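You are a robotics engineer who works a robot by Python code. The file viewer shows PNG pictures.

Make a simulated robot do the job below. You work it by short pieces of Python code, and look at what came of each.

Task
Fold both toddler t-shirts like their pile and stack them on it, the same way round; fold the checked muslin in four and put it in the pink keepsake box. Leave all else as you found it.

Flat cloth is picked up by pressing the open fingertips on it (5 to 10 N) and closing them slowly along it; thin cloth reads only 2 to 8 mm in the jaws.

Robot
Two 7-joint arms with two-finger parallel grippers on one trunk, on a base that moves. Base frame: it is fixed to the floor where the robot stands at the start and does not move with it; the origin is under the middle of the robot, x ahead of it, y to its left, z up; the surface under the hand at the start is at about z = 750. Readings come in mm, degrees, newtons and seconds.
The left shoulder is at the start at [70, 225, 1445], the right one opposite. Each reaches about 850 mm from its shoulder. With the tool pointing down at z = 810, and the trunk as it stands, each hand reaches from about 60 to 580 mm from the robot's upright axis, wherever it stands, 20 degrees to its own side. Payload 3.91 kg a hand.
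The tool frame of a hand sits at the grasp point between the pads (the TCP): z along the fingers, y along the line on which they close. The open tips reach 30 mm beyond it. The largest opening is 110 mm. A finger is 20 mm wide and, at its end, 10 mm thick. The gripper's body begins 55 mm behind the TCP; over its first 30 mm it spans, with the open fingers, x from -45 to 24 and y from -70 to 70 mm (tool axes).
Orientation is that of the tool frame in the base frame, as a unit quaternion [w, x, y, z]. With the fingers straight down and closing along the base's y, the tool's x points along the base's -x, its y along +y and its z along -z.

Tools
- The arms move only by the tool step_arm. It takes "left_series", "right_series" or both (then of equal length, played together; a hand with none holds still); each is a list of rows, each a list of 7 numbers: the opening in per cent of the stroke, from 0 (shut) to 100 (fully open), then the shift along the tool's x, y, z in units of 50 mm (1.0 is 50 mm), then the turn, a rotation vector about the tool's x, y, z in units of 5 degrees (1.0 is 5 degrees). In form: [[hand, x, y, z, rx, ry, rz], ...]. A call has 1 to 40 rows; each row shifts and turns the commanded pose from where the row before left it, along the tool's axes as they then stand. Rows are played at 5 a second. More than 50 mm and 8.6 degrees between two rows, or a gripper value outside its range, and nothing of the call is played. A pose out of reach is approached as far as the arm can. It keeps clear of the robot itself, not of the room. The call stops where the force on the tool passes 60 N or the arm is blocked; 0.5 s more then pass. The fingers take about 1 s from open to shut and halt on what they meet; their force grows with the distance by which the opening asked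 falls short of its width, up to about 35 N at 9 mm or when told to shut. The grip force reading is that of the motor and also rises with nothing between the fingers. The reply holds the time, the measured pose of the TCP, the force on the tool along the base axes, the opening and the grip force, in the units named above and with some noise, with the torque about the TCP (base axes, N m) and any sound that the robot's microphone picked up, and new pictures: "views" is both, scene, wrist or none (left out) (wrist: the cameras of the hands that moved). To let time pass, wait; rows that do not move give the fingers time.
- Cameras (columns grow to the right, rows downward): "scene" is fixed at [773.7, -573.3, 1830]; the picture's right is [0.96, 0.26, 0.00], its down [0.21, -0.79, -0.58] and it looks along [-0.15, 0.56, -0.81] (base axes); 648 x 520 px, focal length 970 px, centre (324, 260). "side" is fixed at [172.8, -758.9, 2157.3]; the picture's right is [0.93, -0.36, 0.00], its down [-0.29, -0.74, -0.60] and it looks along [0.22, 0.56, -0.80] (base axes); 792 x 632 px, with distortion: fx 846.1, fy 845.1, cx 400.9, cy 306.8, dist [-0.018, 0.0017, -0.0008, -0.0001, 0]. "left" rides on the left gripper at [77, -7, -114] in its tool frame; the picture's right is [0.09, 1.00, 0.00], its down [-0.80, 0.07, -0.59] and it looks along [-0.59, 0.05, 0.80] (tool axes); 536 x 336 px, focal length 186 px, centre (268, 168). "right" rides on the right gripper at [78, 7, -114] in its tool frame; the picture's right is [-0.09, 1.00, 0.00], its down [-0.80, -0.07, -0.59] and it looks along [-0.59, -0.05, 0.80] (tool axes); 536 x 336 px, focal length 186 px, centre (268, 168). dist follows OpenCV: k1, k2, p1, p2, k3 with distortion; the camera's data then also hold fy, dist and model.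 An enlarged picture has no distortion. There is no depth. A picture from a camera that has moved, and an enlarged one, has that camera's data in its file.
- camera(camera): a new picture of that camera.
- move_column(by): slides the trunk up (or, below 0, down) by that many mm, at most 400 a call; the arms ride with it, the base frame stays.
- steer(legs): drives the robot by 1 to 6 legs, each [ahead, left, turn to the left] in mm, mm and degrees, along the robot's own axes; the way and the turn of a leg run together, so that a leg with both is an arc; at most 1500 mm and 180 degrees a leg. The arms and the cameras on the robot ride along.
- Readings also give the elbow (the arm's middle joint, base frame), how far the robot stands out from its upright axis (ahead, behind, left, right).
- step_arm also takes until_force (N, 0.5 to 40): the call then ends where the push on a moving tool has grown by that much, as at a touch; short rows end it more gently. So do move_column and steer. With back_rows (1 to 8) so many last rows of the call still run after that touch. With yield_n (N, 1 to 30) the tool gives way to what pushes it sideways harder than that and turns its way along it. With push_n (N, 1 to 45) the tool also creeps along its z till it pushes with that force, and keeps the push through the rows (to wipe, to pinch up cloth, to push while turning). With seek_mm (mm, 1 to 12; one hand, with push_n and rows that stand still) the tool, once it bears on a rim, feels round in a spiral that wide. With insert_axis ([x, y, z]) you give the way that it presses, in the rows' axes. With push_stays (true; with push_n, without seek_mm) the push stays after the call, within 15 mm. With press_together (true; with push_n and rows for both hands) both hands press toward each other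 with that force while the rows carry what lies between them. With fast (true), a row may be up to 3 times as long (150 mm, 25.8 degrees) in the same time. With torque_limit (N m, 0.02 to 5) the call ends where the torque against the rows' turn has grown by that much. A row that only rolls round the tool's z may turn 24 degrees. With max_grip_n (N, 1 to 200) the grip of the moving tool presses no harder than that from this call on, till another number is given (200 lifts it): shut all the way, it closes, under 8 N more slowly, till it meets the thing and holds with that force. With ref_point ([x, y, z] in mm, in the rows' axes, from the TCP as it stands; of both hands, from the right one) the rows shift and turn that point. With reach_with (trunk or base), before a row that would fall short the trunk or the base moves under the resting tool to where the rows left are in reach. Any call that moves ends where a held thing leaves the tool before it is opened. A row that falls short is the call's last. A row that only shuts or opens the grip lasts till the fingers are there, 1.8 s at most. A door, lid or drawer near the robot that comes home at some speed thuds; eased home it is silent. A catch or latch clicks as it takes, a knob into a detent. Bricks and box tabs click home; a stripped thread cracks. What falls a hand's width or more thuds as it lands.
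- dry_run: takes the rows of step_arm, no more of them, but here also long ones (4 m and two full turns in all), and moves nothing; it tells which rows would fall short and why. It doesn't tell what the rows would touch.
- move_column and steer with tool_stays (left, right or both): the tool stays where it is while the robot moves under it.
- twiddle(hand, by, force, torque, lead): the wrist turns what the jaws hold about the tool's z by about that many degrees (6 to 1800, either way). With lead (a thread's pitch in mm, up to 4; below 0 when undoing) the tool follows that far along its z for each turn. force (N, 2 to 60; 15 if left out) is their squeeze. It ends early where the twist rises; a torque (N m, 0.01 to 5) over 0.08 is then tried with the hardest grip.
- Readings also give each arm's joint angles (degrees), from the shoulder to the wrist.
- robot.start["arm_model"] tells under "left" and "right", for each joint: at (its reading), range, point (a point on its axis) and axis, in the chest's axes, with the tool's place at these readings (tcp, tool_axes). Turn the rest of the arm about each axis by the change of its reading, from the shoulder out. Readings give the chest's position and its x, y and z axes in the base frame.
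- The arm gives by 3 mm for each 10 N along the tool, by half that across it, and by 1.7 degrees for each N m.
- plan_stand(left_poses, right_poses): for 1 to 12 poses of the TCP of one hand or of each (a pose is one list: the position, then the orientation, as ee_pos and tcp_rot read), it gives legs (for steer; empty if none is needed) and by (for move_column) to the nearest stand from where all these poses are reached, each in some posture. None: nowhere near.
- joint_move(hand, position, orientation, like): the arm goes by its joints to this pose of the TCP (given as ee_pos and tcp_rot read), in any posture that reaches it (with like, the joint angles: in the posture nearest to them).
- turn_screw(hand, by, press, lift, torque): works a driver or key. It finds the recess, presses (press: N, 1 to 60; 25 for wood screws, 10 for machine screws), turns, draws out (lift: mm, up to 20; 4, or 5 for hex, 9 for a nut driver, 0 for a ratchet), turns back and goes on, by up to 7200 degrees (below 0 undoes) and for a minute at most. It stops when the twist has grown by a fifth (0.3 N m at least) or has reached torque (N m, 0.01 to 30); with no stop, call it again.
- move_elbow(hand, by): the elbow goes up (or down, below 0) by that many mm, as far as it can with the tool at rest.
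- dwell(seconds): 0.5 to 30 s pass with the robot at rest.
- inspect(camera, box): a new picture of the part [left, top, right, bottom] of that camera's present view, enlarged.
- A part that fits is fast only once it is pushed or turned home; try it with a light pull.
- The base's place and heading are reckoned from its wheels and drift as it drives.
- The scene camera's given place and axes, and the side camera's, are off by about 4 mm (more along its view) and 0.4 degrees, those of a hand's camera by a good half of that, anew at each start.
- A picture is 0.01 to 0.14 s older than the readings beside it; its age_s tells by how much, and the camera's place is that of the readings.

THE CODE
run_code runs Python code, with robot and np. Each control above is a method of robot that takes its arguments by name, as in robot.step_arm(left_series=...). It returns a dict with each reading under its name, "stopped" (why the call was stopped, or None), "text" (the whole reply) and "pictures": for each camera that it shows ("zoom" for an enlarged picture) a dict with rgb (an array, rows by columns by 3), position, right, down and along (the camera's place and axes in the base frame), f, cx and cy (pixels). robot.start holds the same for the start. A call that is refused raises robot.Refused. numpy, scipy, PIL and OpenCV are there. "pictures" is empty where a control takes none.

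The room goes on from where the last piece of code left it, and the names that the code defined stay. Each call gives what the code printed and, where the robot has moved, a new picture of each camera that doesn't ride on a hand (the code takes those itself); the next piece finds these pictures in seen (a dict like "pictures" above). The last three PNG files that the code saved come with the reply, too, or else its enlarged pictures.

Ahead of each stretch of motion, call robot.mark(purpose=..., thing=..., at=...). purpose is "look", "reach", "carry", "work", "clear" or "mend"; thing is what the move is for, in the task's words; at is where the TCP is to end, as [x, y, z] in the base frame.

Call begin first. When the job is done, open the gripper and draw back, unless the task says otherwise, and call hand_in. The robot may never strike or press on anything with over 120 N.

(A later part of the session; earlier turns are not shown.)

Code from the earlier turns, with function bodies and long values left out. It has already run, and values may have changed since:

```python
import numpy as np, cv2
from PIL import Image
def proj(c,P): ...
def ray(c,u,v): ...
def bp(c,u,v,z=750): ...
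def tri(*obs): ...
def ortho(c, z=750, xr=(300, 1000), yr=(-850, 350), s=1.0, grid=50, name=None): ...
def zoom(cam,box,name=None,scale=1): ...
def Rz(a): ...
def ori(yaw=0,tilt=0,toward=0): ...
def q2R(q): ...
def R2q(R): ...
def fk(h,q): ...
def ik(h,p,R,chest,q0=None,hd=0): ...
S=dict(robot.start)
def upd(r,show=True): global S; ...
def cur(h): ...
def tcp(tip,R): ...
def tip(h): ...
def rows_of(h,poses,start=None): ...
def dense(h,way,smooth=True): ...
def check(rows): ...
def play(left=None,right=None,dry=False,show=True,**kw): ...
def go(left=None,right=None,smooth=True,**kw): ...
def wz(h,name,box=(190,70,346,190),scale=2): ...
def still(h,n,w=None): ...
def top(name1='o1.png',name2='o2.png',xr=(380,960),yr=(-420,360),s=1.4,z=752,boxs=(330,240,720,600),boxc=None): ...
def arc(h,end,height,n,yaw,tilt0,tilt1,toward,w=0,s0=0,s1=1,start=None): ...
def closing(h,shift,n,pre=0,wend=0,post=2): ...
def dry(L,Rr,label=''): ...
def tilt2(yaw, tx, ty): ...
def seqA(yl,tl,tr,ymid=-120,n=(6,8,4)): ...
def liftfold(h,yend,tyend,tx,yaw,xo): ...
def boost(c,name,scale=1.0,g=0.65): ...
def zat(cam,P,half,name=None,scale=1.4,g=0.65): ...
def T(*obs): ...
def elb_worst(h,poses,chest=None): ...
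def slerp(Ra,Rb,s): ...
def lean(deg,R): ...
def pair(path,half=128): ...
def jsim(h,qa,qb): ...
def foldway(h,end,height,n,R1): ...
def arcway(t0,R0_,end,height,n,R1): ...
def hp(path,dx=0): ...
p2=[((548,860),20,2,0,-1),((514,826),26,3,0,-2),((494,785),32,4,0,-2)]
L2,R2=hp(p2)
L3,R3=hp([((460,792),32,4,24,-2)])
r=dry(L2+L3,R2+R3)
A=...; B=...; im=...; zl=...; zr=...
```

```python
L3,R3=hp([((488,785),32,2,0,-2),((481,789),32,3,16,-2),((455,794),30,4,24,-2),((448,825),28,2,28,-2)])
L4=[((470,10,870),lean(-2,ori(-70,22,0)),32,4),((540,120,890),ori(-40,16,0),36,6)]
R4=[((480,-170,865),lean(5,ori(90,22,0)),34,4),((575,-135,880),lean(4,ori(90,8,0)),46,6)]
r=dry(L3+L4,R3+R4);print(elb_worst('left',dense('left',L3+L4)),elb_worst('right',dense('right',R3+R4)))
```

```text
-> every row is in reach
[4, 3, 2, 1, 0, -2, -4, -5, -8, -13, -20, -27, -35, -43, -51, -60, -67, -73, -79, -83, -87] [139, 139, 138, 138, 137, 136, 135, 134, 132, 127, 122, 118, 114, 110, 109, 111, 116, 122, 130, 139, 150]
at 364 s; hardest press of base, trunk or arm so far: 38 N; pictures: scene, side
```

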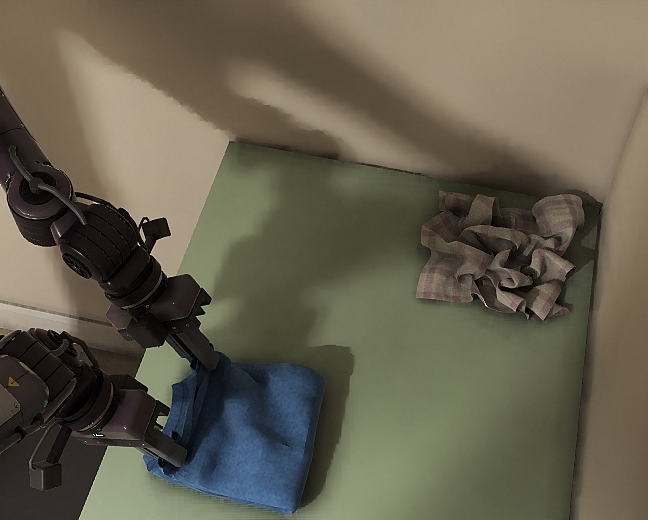

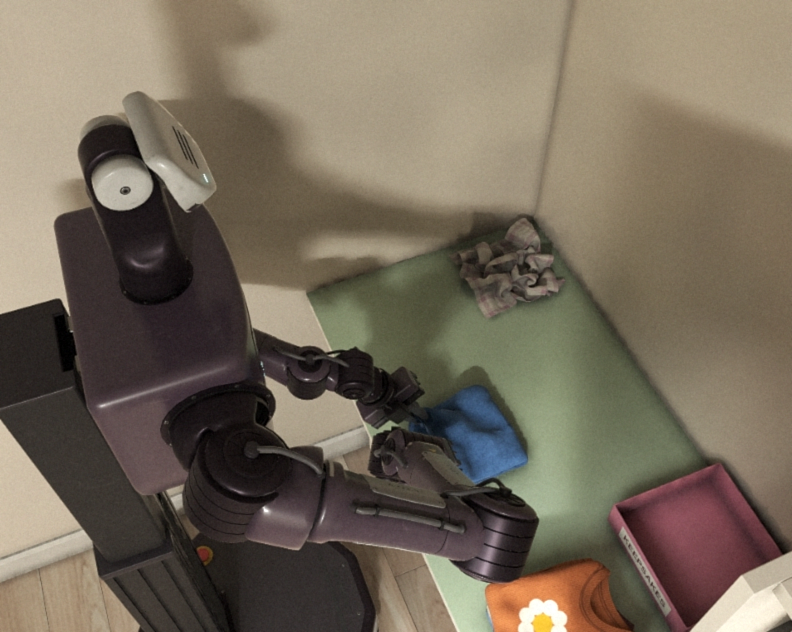

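```python
robot.mark(purpose="clear",thing="blue toddler t-shirt",at=[470,-104,870])
L4=[((500,-25,860),lean(-4,ori(-85,22,0)),30,4)]
R4=[((492,-168,865),lean(5,ori(90,22,0)),34,4)]
r=dry(L3+L4,R3+R4)
if 'every row' in r['text']:
    go(L3+L4,R3+R4)
    zat('scene',(560,-100,770),160,'b.png',1.5)
```

```text
-> every row is in reach
t 368.5 stopped: None
  left [488.9 -23.  888.1] z [ 0.37 -0.06 -0.93] x [-0.08  0.99 -0.1 ] F [0.8, 1.0, -0.6] w 31.0 g 0.2 elb [106.0, 166.0, 1052.0] q [-13, 12, -32, 112, 22, -73, -72]
  right [ 480.4 -171.4  892.6] z [ 0.37  0.08 -0.92] x [ 0.   -1.   -0.09] F [-1.4, -2.4, 2.1] w 35.1 g 0.1 elb [398.0, -476.0, 1241.0] q [68, 31, -108, 109, -53, -47, 68]
  base [81.3, -111.3, -0.1] chest [87.4, -111.1, 1344.1]
   ["left joints allow a turn about the tool's z of: [270.0, -70.0]", "right joints allow a turn about the tool's z of: [290.0, -270.0]", 'hardest press of base, trunk or arm so far: 38 N', 'stops so far: 1']
at 368 s; hardest press of base, trunk or arm so far: 38 N; pictures: scene, side, b.png
```

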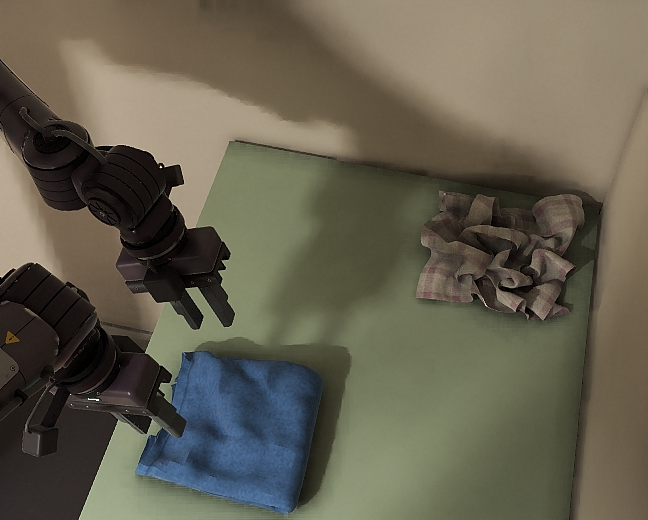

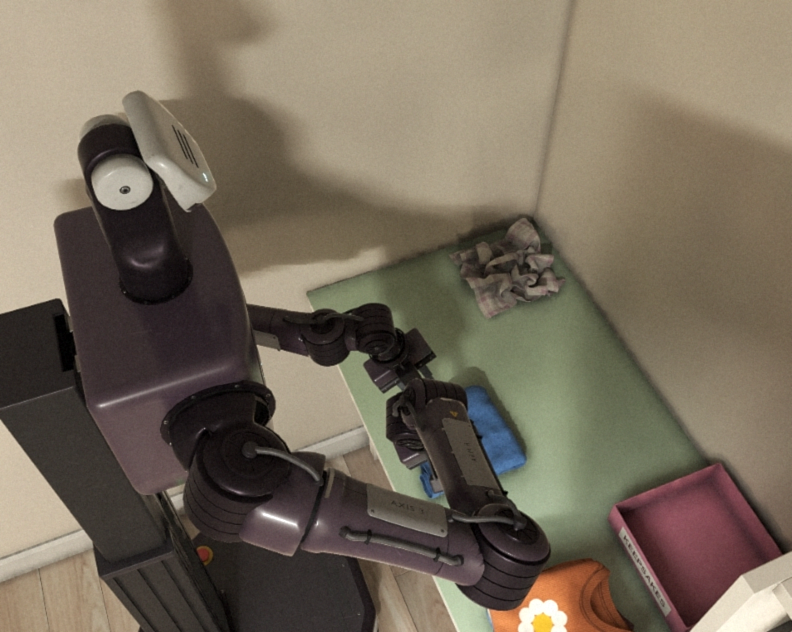

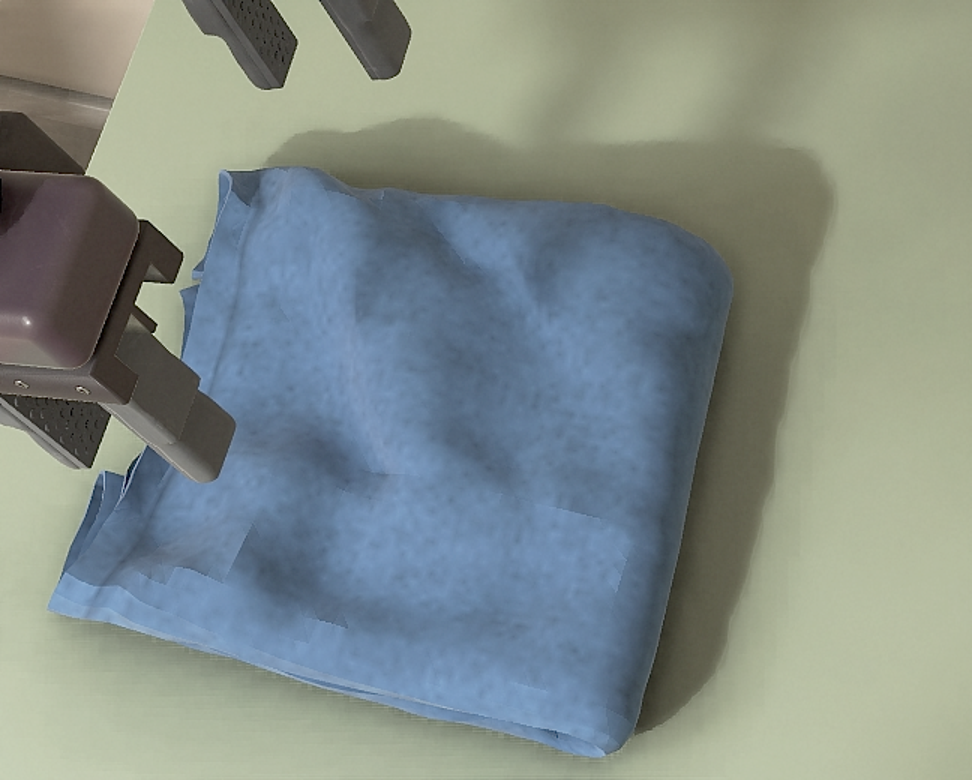

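```python
robot.mark(purpose="reach",thing="blue toddler t-shirt folded edge",at=[630,-105,790])
PG=ori(91,7,180)
L4=[((600,60,930),ori(-55,18,0),34,5),((630,110,985),ori(-30,16,0),34,5)]
R4=[((560,-150,900),lean(3,ori(90,10,0)),44,5),((622,-108,915),ori(91,3,180),48,5)]
r=dry(L4,R4);print(elb_worst('left',dense('left',L4)))
if 'every row' in r['text']:
    go(L4,R4)
    if S['stopped'] is None:
        r=robot.move_column(by=-95);upd(r,True)
        print(tip('left'),tip('right'))
        zr=zat('right',(560,-100,770),170)
        zs=zat('scene',(560,-100,770),170)
        A=ortho(zr,768,(400,700),(-230,20),2.4,grid=20);B=ortho(zs,768,(400,700),(-230,20),2.4,grid=20)
        im=np.hstack([A,B]).astype(float);im=255*(im/255)**0.7
        Image.fromarray(im.astype(np.uint8)).save('a.png')
```

```text
-> every row is in reach
[-29, -36, -41, -45, -48, -52, -56, -60, -64, -67]
t 371.5 stopped: None
  left [ 621.9  111.2 1013.3] z [ 0.27 -0.   -0.96] x [-0.83  0.5  -0.24] F [0.8, 0.1, 0.4] w 33.9 g 0.1 elb [247.0, 152.0, 1059.0] q [14, 8, -13, 104, 37, -102, -53]
  right [ 623.9 -107.   945.1] z [-0.05 -0.   -1.  ] x [ 0.02 -1.   -0.  ] F [-0.2, -0.3, 1.0] w 47.8 g 0.0 elb [448.0, -314.0, 1286.0] q [80, 0, -101, 51, -77, 1, 51]
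  base [81.3, -111.3, -0.1] chest [89.7, -109.4, 1342.5]
   ["left joints allow a turn about the tool's z of: [170.0, -10.0]", "right joints allow a turn about the tool's z of: [130.0, -250.0]", 'hardest press of base, trunk or arm so far: 38 N', 'stops so far: 1']
t 373.2 stopped: None
  left [621.5 111.  919.1] z [ 0.28 -0.   -0.96] x [-0.83  0.5  -0.24] F [1.4, 1.1, 0.9] w 33.9 g 0.0 elb [248.0, 152.0, 965.0] q [14, 8, -13, 103, 37, -102, -53]
  right [ 623.3 -107.9  851. ] z [-0.05 -0.   -1.  ] x [ 0.02 -1.   -0.  ] F [0.8, -0.3, 0.5] w 47.8 g 0.0 elb [447.0, -315.0, 1191.0] q [80, 0, -100, 51, -77, 0, 51]
  base [81.3, -111.3, -0.1] chest [88.9, -109.9, 1248.0]
[629.8  110.98 890.27] [ 621.86 -107.91  821.03]
at 373 s; hardest press of base, trunk or arm so far: 38 N; pictures: scene, side, a.png
```

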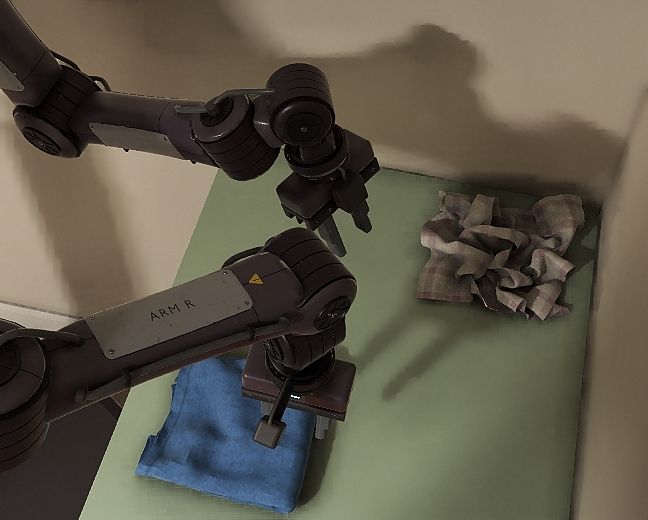

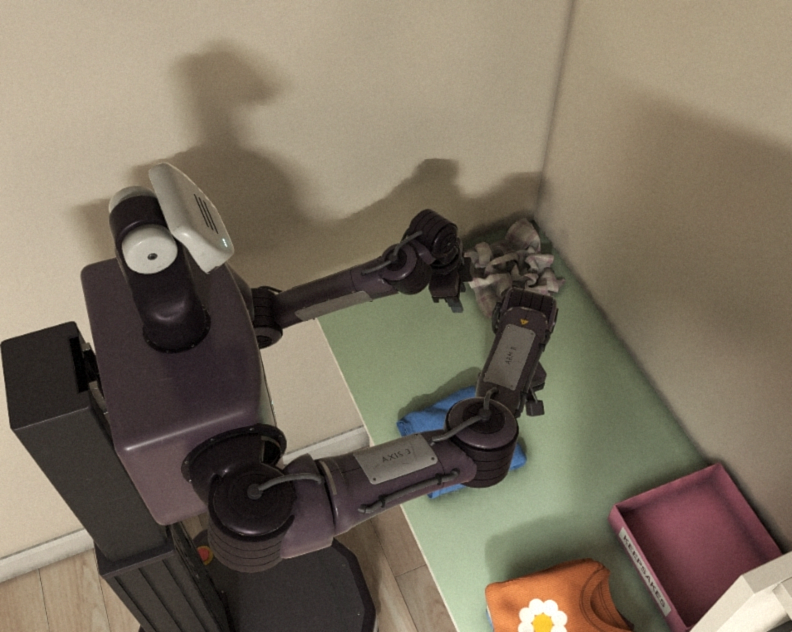

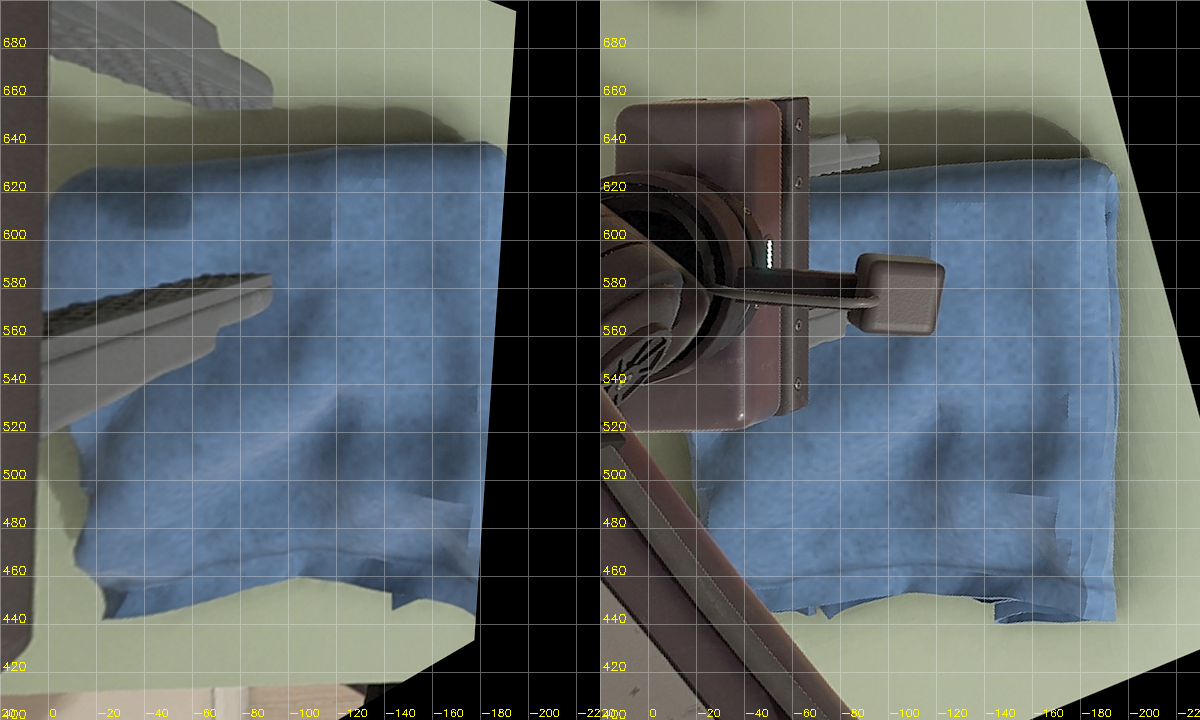

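```python
r=robot.move_elbow(hand='right',by=-190);upd(r,True)
PG=ori(93,7,183)
Rr=[((618,-106,800),PG,50,2),((617,-106,765),PG,50,4)]
r=dry(None,Rr+[((617,-106,752),PG,50,1)])
if 'every row' in r['text'] and S['stopped'] is None:
    go(None,Rr)
    wz('right','a.png',box=(130,20,406,220),scale=1.4)
```

```text
t 374.2 stopped: None
  left [621.9 110.9 918.2] z [ 0.27 -0.   -0.96] x [-0.83  0.5  -0.24] F [1.7, 0.5, 0.6] w 33.9 g 0.0 elb [247.0, 151.0, 965.0] q [14, 8, -13, 103, 37, -102, -54]
  right [ 623.4 -107.8  850. ] z [-0.05 -0.   -1.  ] x [ 0.02 -1.   -0.  ] F [2.0, -0.2, 0.9] w 47.8 g 0.0 elb [440.0, -315.0, 1161.0] q [73, 0, -85, 47, -83, -14, 44]
  base [81.3, -111.3, -0.1] chest [89.3, -110.0, 1248.5]
 -> every row is in reach
t 376.3 stopped: None
  left [621.8 111.2 918.2] z [ 0.27 -0.   -0.96] x [-0.83  0.5  -0.24] F [1.6, -0.1, -0.4] w 33.9 g 0.0 elb [247.0, 151.0, 965.0] q [14, 8, -13, 103, 37, -102, -54]
  right [ 620.5 -105.4  795.6] z [-0.12 -0.01 -0.99] x [ 0.05 -1.   -0.  ] F [1.8, -0.2, 0.9] w 50.8 g 0.0 elb [426.0, -264.0, 1146.0] q [69, -10, -90, 26, -79, -9, 32]
  base [81.3, -111.2, -0.1] chest [89.1, -109.7, 1248.5]
   ["right joints allow a turn about the tool's z of: [150.0, -240.0]", 'hardest press of base, trunk or arm so far: 38 N', 'stops so far: 1']
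at 376 s; hardest press of base, trunk or arm so far: 38 N; pictures: scene, side, a.png
```

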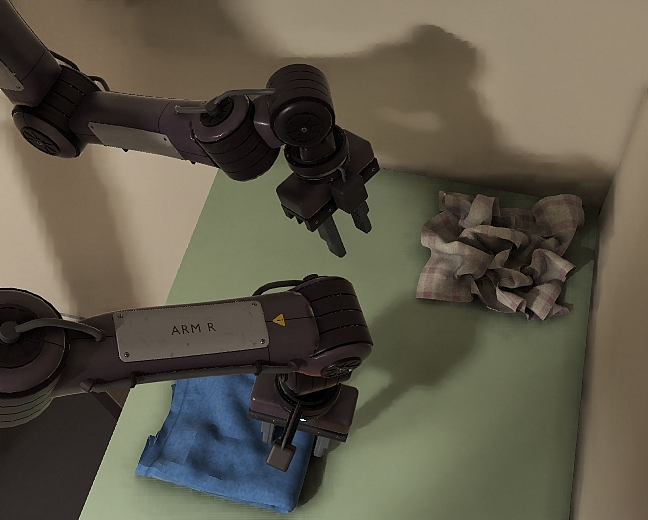

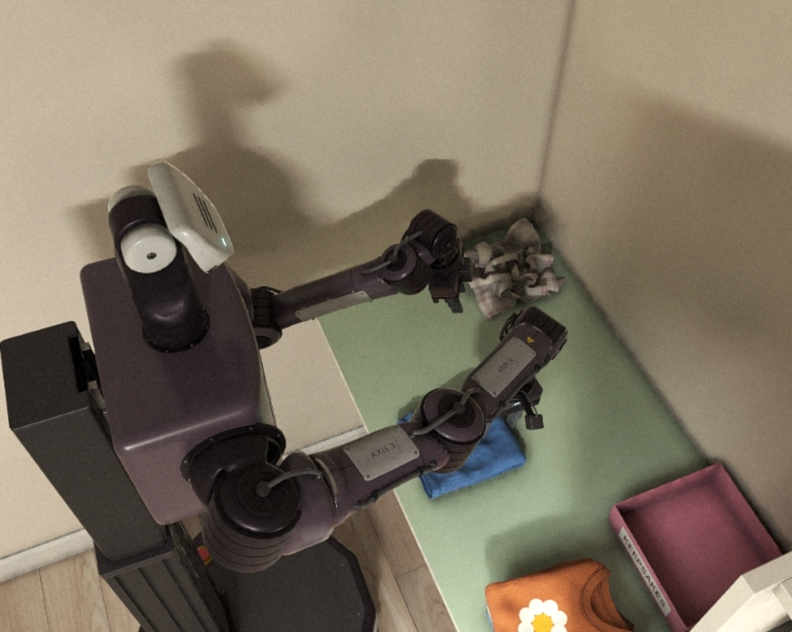

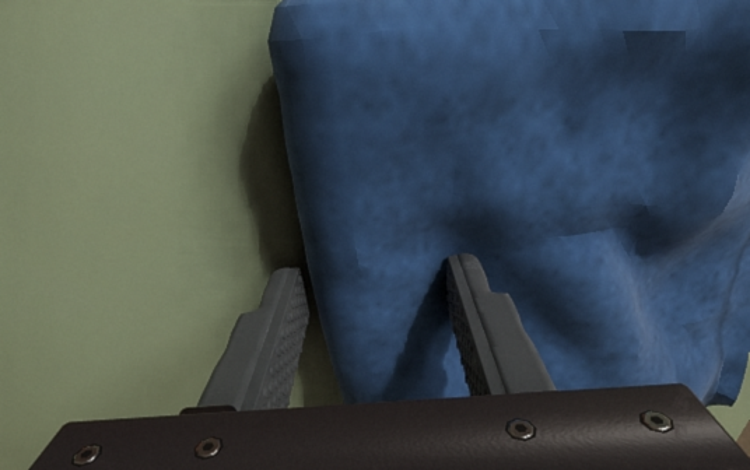

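```python
robot.mark(purpose="carry",thing="blue toddler t-shirt",at=[470,-475,870])
play(None,closing('right',(-19,-1,0),9,pre=6,post=4),push_n=7)
tr=tip('right');print(tr)
wz('right','a.png',box=(130,20,406,220),scale=1.2)
```

```text
t 380.3 stopped: None
  left [621.6 111.1 918.3] z [ 0.28 -0.   -0.96] x [-0.83  0.5  -0.24] F [1.0, 1.0, 0.3] w 33.9 g 0.1 elb [248.0, 151.0, 965.0] q [14, 8, -13, 103, 37, -102, -54]
  right [ 600.4 -106.4  788. ] z [-0.12 -0.01 -0.99] x [ 0.05 -1.    0.  ] F [3.7, -0.7, 7.4] w 8.4 g 9.7 elb [427.0, -291.0, 1134.0] q [67, -5, -88, 37, -79, -12, 37]
  base [81.3, -111.3, -0.1] chest [88.6, -109.8, 1248.6]
   ["right joints allow a turn about the tool's z of: [150.0, -250.0]", 'hardest press of base, trunk or arm so far: 38 N', 'stops so far: 1']
[ 596.76 -106.66  758.22]
at 381 s; hardest press of base, trunk or arm so far: 38 N; pictures: scene, side, a.png
```

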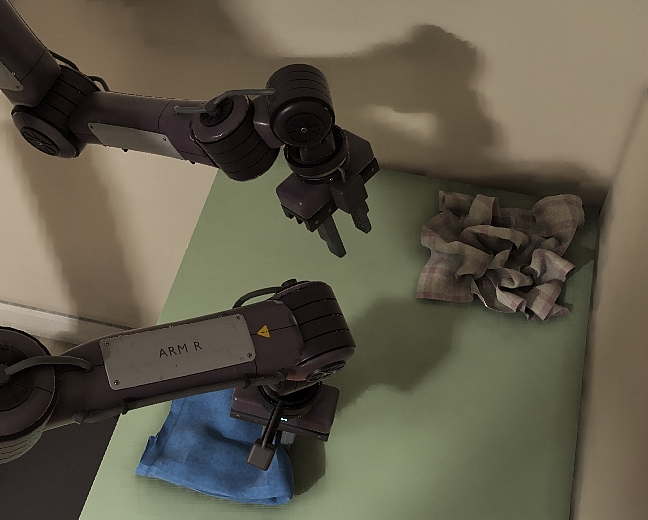

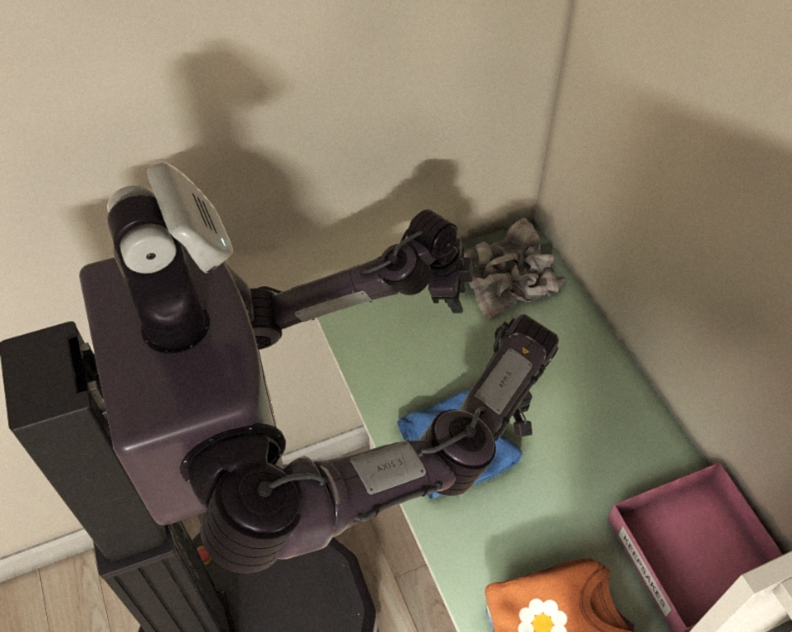

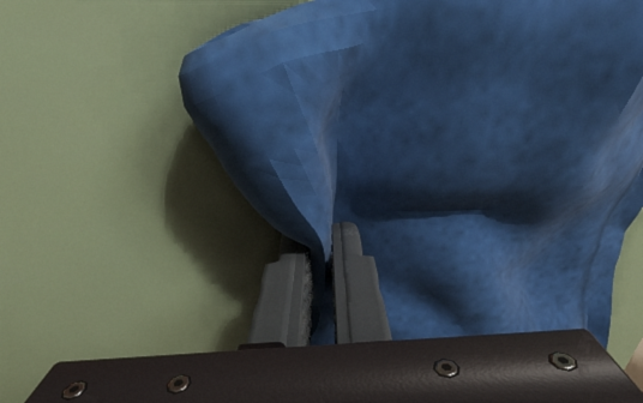

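```python
go(None,[(tr+[-3,0,14],None,0,2),(tr+[-12,0,45],ori(92,6,2),0,3)])
r=robot.move_column(by=192);upd(r,True)
print(tip('right'))
zat('scene',(580,-106,880),170,'a.png',1.4)
zat('left',(580,-106,880),170,'b.png',1.4)
```

```text
t 383.3 stopped: None
  left [621.8 110.9 918.2] z [ 0.27 -0.   -0.96] x [-0.83  0.5  -0.24] F [1.1, 1.4, -0.1] w 33.9 g 0.0 elb [247.0, 151.0, 966.0] q [14, 8, -13, 103, 37, -102, -54]
  right [ 581.8 -107.   830.3] z [ 0.1   0.01 -0.99] x [ 0.04 -1.   -0.01] F [0.1, -2.4, 0.7] w 8.1 g 8.4 elb [440.0, -365.0, 1163.0] q [74, 9, -96, 73, -73, -18, 60]
  base [81.3, -111.3, -0.1] chest [89.0, -110.0, 1248.7]
   ["right joints allow a turn about the tool's z of: [120.0, -260.0]", 'hardest press of base, trunk or arm so far: 38 N', 'stops so far: 1']
t 386.4 stopped: None
  left [ 622.3  111.3 1109.7] z [ 0.27 -0.   -0.96] x [-0.83  0.5  -0.24] F [1.6, 0.4, 0.4] w 33.9 g 0.0 elb [247.0, 151.0, 1158.0] q [14, 8, -13, 103, 38, -102, -54]
  right [ 581.9 -106.8 1021.1] z [ 0.1   0.01 -0.99] x [ 0.04 -1.   -0.01] F [-0.4, -1.2, -0.3] w 8.1 g 8.4 elb [440.0, -365.0, 1355.0] q [74, 9, -97, 73, -73, -18, 60]
  base [81.3, -111.3, -0.1] chest [90.1, -110.0, 1441.1]
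[ 584.9  -106.53  991.25]
at 388 s; hardest press of base, trunk or arm so far: 38 N; pictures: scene, side, a.png, b.png
```

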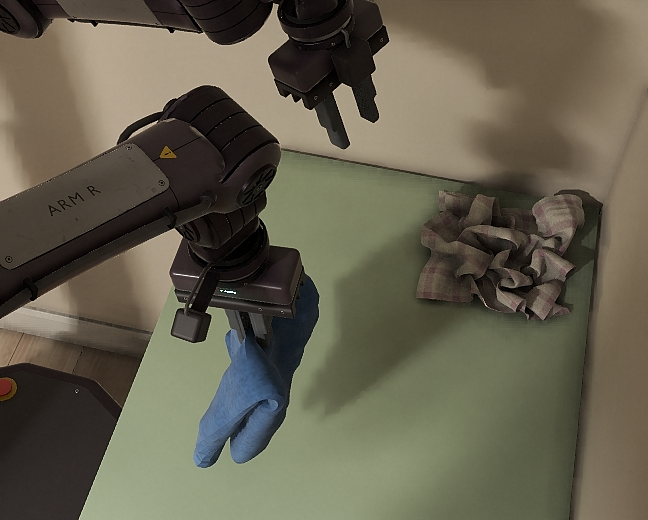

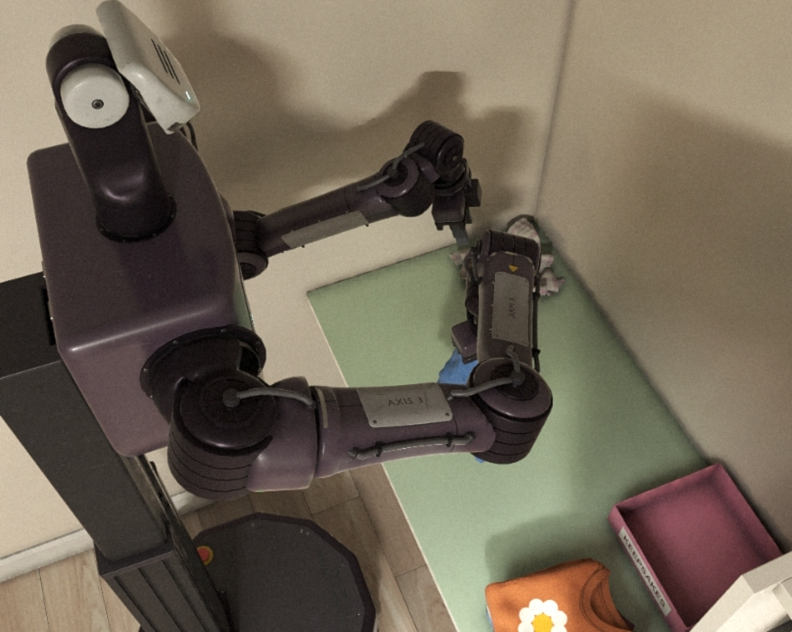

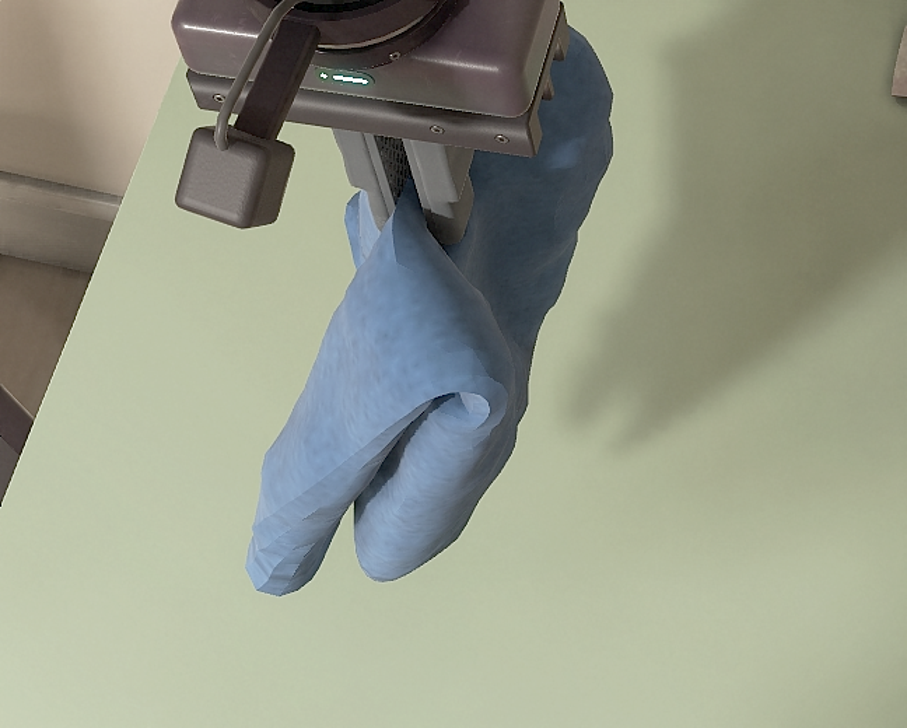

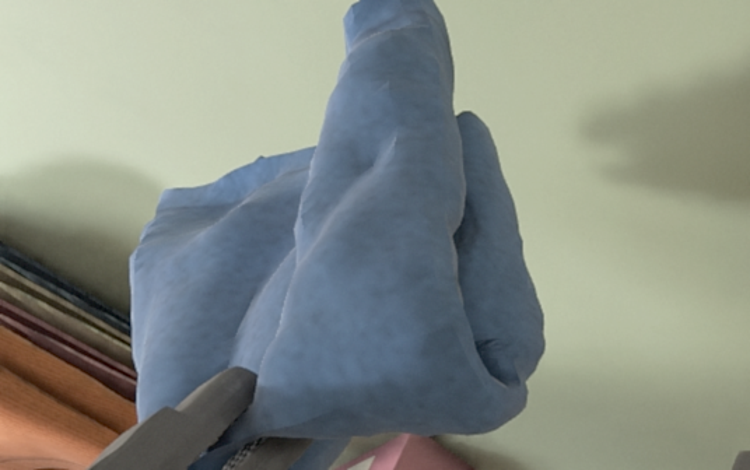

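```python
sc=zat('scene',(580,-106,880),170);sc['sc']=1.4
def ray_at_y(c,u,v,y):
    a=np.array(bp(c,u/c['sc'],v/c['sc'],700));o=np.array(c['position']);k=(y-o[1])/(a[1]-o[1]);return (o+(a-o)*k).round()
for nm,uv in (('hem end',(275,595)),('collar end',(385,580)),('fold corner',(490,400))):
    print(nm,[ray_at_y(sc,*uv,y).tolist() for y in (-190,-180)])
zs=zat('side',(560,-480,820),170,'a.png',1.3)
A=ortho(zs,828,(420,720),(-620,-340),2.6,grid=20);B=ortho(zs,752,(420,720),(-620,-340),2.6,grid=20)
Image.fromarray((255*(np.hstack([A,B])/255.)**0.7).astype(np.uint8)).save('b.png')
```

```text
hem end [[533.0, -190.0, 826.0], [527.0, -180.0, 800.0]]
collar end [[579.0, -190.0, 868.0], [574.0, -180.0, 843.0]]
fold corner [[626.0, -190.0, 1033.0], [622.0, -180.0, 1013.0]]
at 388 s; hardest press of base, trunk or arm so far: 38 N; pictures: a.png, b.png
```

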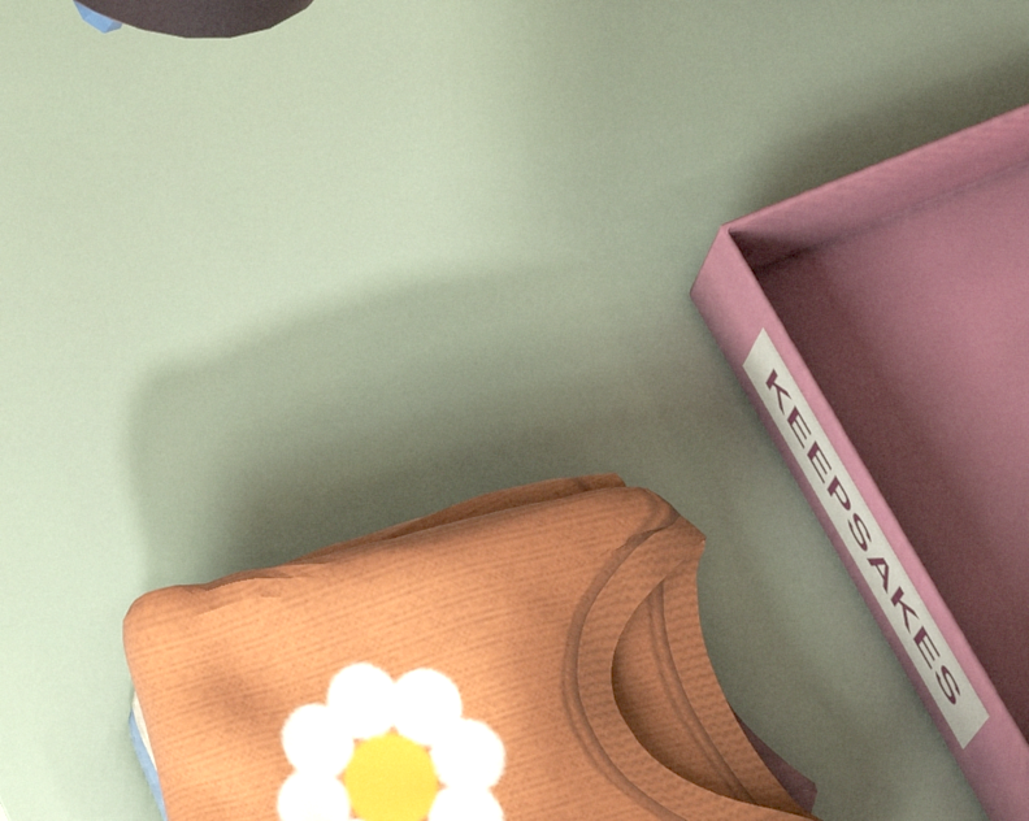

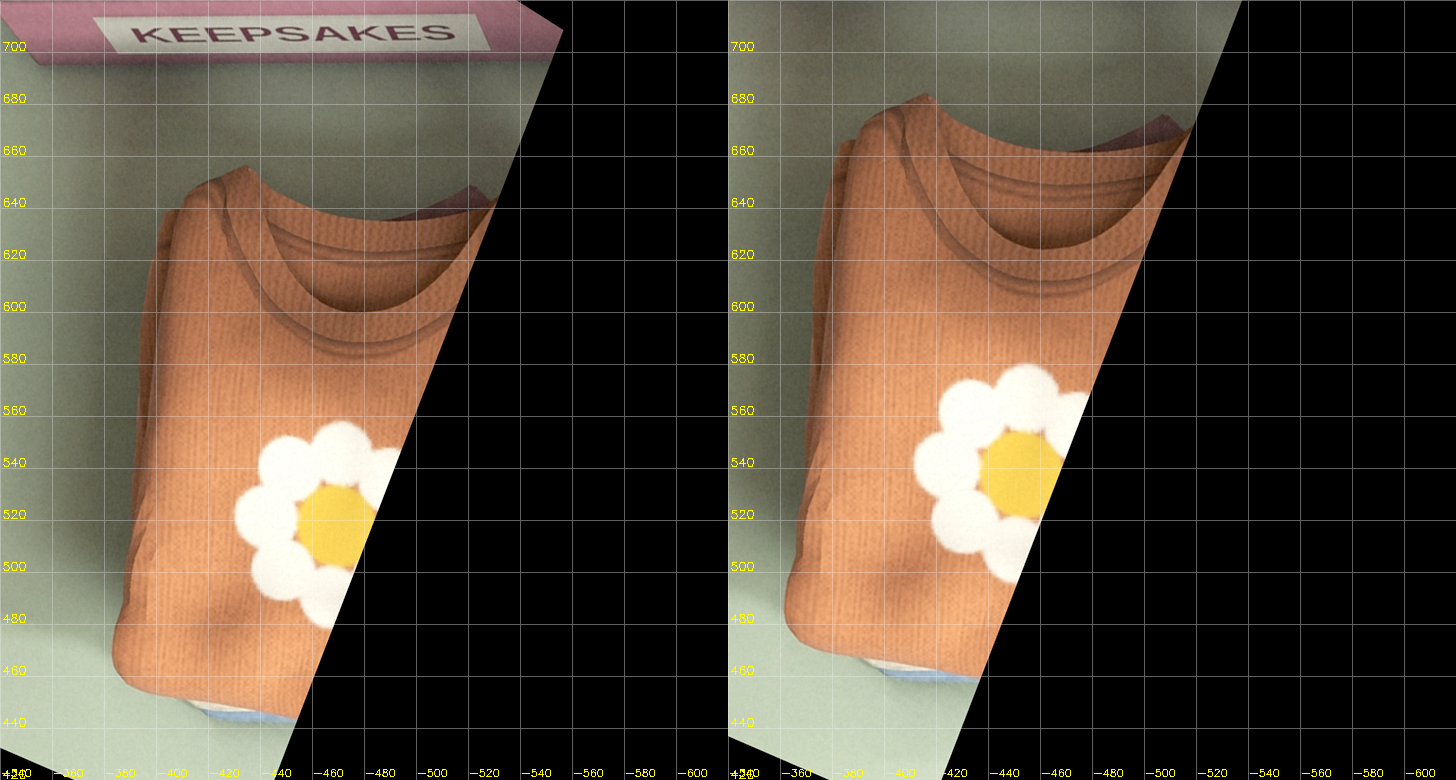

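```python
H1=ori(91,30,1)
Rr=[((600,-200,1040),ori(92,14,2),0,5),((635,-360,1055),ori(91,24,1),0,7),((668,-470,1048),H1,0,7)]
rest=[((686,-470,997),H1,0,3)]
for a_ in (60,75,90,105,120,135,150,163):
    pass
cx_,cz_,rr=642,829,171
arcp=[((cx_+rr*np.cos(np.radians(a_)),-472,cz_+rr*np.sin(np.radians(a_))),ori(90,30+25*(a_-75)/97,0),0,1) for a_ in np.linspace(85,172,10)]
r=dry(None,Rr+rest+arcp);print(elb_worst('right',dense('right',Rr+rest+arcp)))
```

```text
-> every row is in reach
[166, 148, 131, 116, 102, 91, 81, 75, 71, 69, 69, 70, 71, 72, 73, 74, 74, 75, 72, 70, 70, 69, 70, 72, 72, 72, 70, 68, 69, 73, 81, 93]
at 388 s; hardest press of base, trunk or arm so far: 38 N; pictures: scene, side
```

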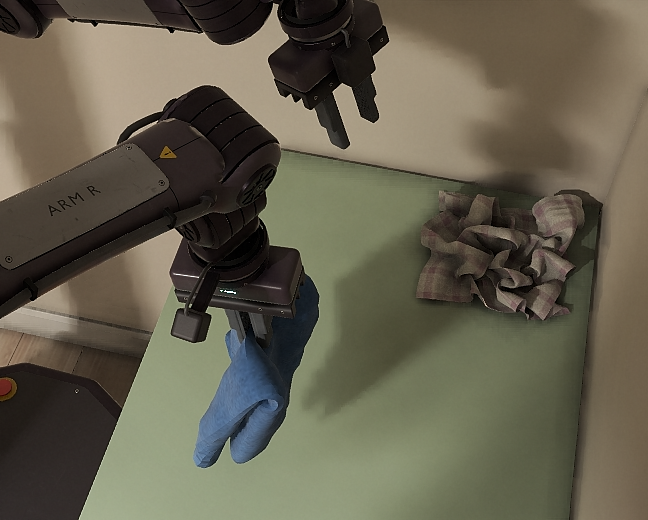

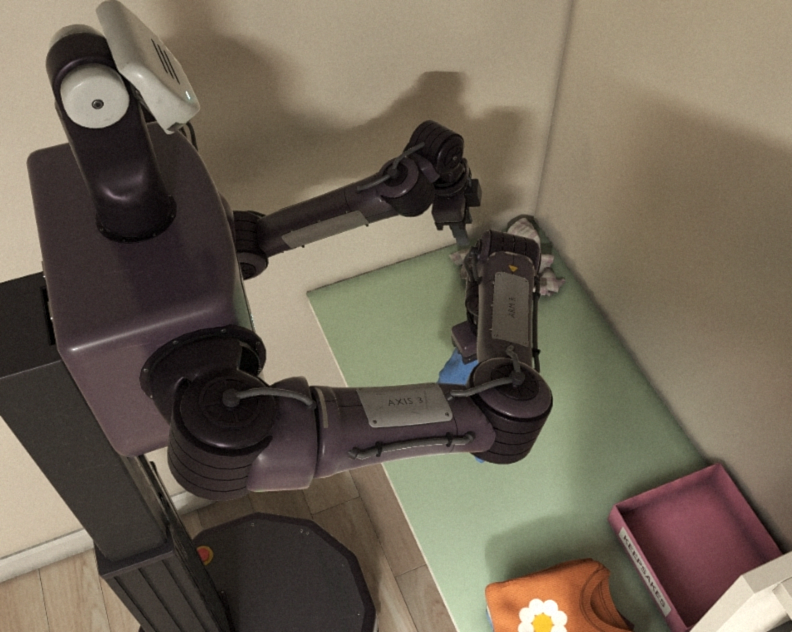

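```python
go(None,Rr)
print(tip('right'))
c1=zat('left',(640,-470,940),190,'a.png',1.6)
c2=zat('side',(640,-470,920),170,'b.png',1.2)
c3=zat('right',(620,-470,880),170,'c.png',1.6)
```

```text
t 392.9 stopped: None
  left [ 621.8  108.5 1110.6] z [ 0.28  0.   -0.96] x [-0.83  0.5  -0.24] F [1.8, 1.4, 0.8] w 33.9 g 0.1 elb [247.0, 151.0, 1158.0] q [14, 8, -13, 103, 38, -102, -54]
  right [ 651.2 -471.  1075.5] z [ 0.5   0.01 -0.87] x [ 0.02 -1.    0.  ] F [-2.2, -1.0, 1.5] w 7.8 g 8.3 elb [280.0, -606.0, 1409.0] q [77, 68, -99, 96, -41, -19, 19]
  base [81.3, -111.3, -0.1] chest [89.1, -112.7, 1440.7]
   ["right joints allow a turn about the tool's z of: [160.0, -200.0]", 'hardest press of base, trunk or arm so far: 38 N', 'stops so far: 1']
[ 666.23 -470.83 1049.54]
at 394 s; hardest press of base, trunk or arm so far: 38 N; pictures: scene, side, a.png, b.png, c.png
```

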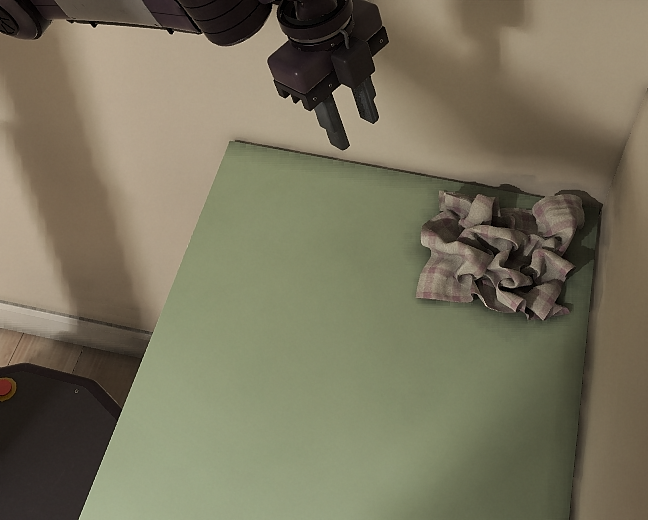

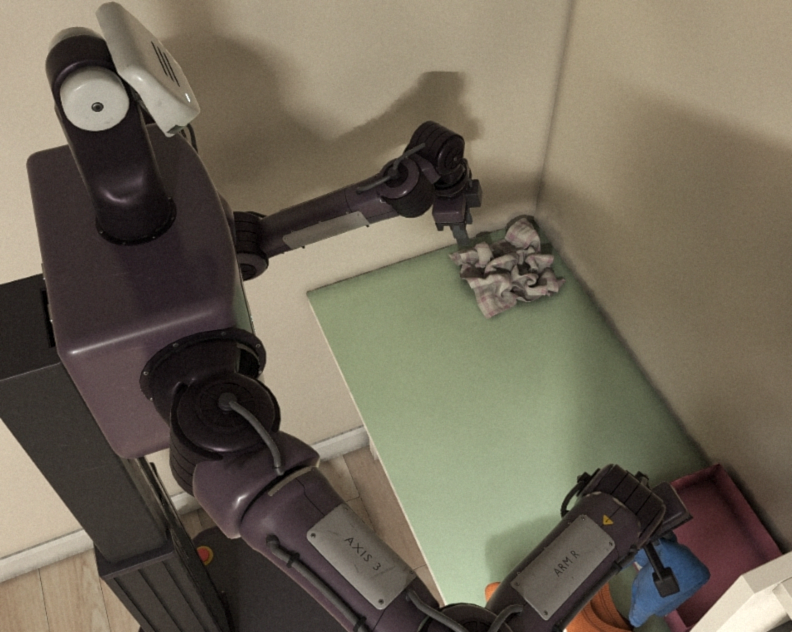

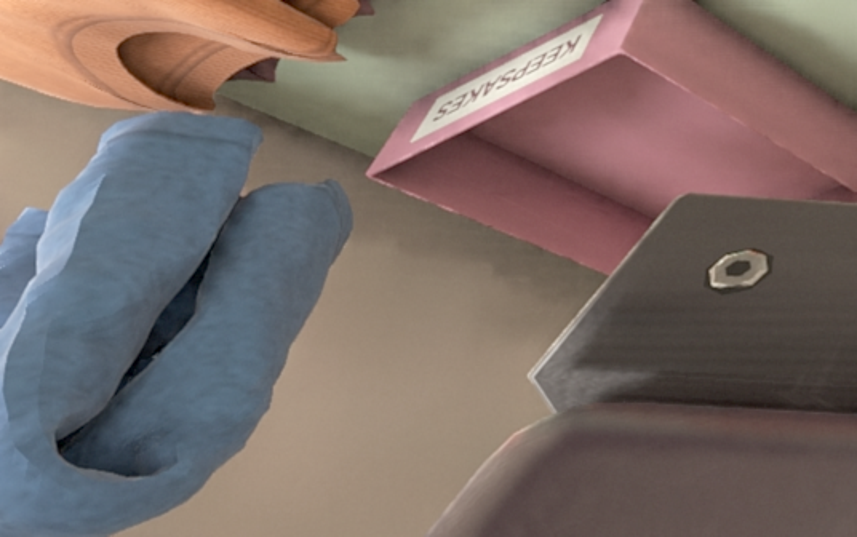

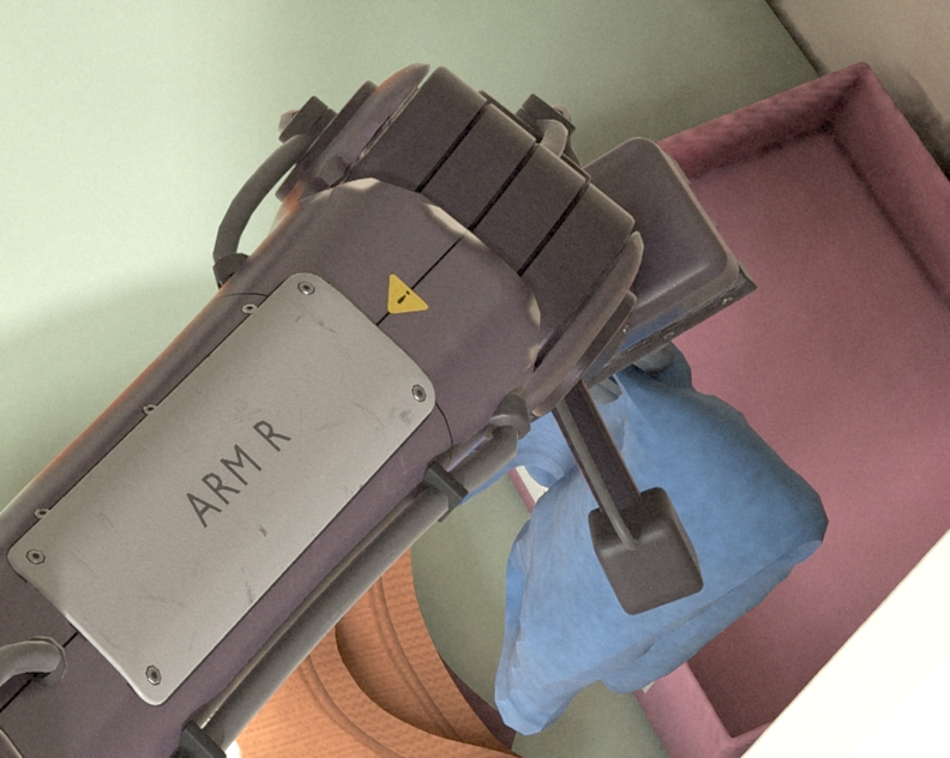

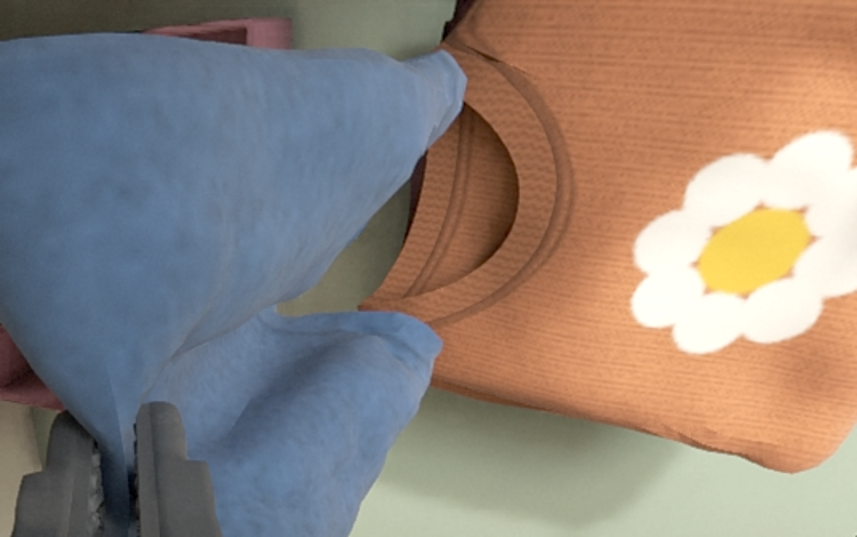

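```python
print('right hem corner',T((c2,515,728),(c3,458,62)))
print('left hem corner',T((c1,108,128),(c3,438,345)))
print('left hem inner',T((c1,256,130),(c3,275,315)))
for nm,uv in (('collar-half end',(335,185)),('collar-half end2',(250,190)),('fold corner',(110,520))):
    print(nm,[ray_at_y(c1,*uv,y).tolist() for y in (-395,-420)])
zr=zat('right',(560,-470,828),150)
A=ortho(zr,826,(420,720),(-620,-340),2.6,grid=20)
Image.fromarray((255*(A/255.)**0.8).astype(np.uint8)).save('b.png')
```

```text
right hem corner (array([ 621., -537.,  906.]), 3.3)
left hem corner (array([ 609., -446.,  892.]), 3.8)
left hem inner (array([ 665., -446.,  872.]), 26.8)
collar-half end [[669.0, -395.0, 906.0], [676.0, -420.0, 892.0]]
collar-half end2 [[646.0, -395.0, 922.0], [652.0, -420.0, 909.0]]
fold corner [[670.0, -395.0, 1054.0], [677.0, -420.0, 1048.0]]
at 394 s; hardest press of base, trunk or arm so far: 38 N; pictures: b.png
```

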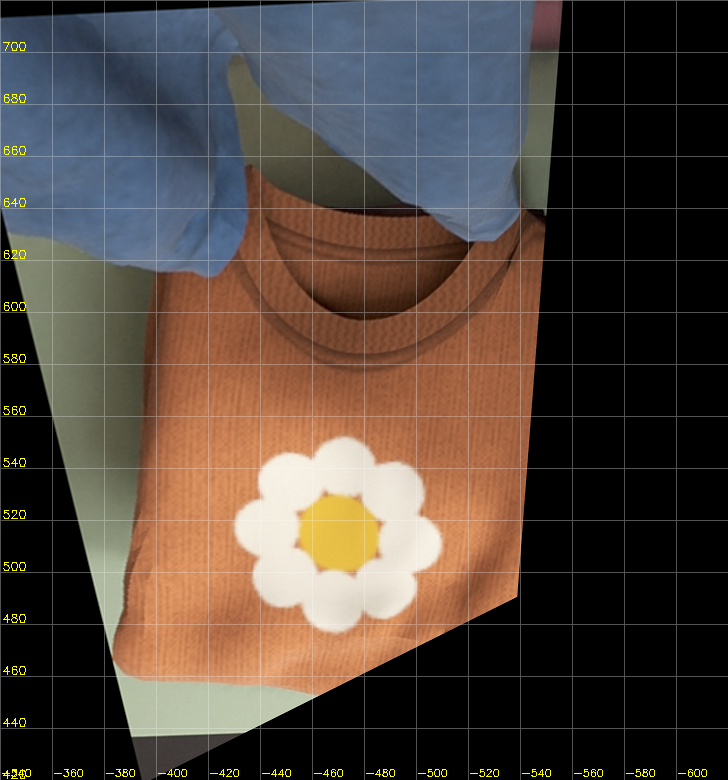

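```python
cx_,cz_=633,820
down=[((684,-469,1005),H1,0,3),((684,-469,974),H1,0,3)]
angs=np.linspace(72,128,8)[1:]
arc1=[((cx_+(162-4*i/6)*np.cos(np.radians(a_)),-470,cz_+(162-4*i/6)*np.sin(np.radians(a_))),ori(90,30+16*(i+1)/7,0),0,1) for i,a_ in enumerate(angs)]
r=dry(None,down+arc1)
if 'every row' in r['text']:
    go(None,down+arc1)
    print(tip('right'))
    c1=zat('left',(600,-470,880),170,'a.png',1.5)
    c2=zat('side',(600,-470,880),170,'b.png',1.1)
    c3=zat('right',(600,-470,850),170,'c.png',1.5)
```

```text
-> every row is in reach
t 397.0 stopped: None
  left [ 621.6  108.6 1110.8] z [ 0.28  0.   -0.96] x [-0.83  0.5  -0.24] F [1.0, 0.6, -0.1] w 33.9 g 0.1 elb [248.0, 151.0, 1158.0] q [15, 8, -13, 103, 38, -102, -54]
  right [ 514.1 -469.4  965.7] z [ 0.72  0.   -0.69] x [-0. -1. -0.] F [-1.0, -2.1, 2.3] w 7.8 g 7.5 elb [219.0, -623.0, 1379.0] q [52, 76, -116, 106, 22, -29, -5]
  base [81.3, -111.3, -0.1] chest [87.8, -112.7, 1440.7]
   ["right joints allow a turn about the tool's z of: [180.0, -170.0]", 'hardest press of base, trunk or arm so far: 38 N', 'stops so far: 1']
[ 535.78 -469.37  944.97]
at 401 s; hardest press of base, trunk or arm so far: 38 N; pictures: scene, side, a.png, b.png, c.png
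```

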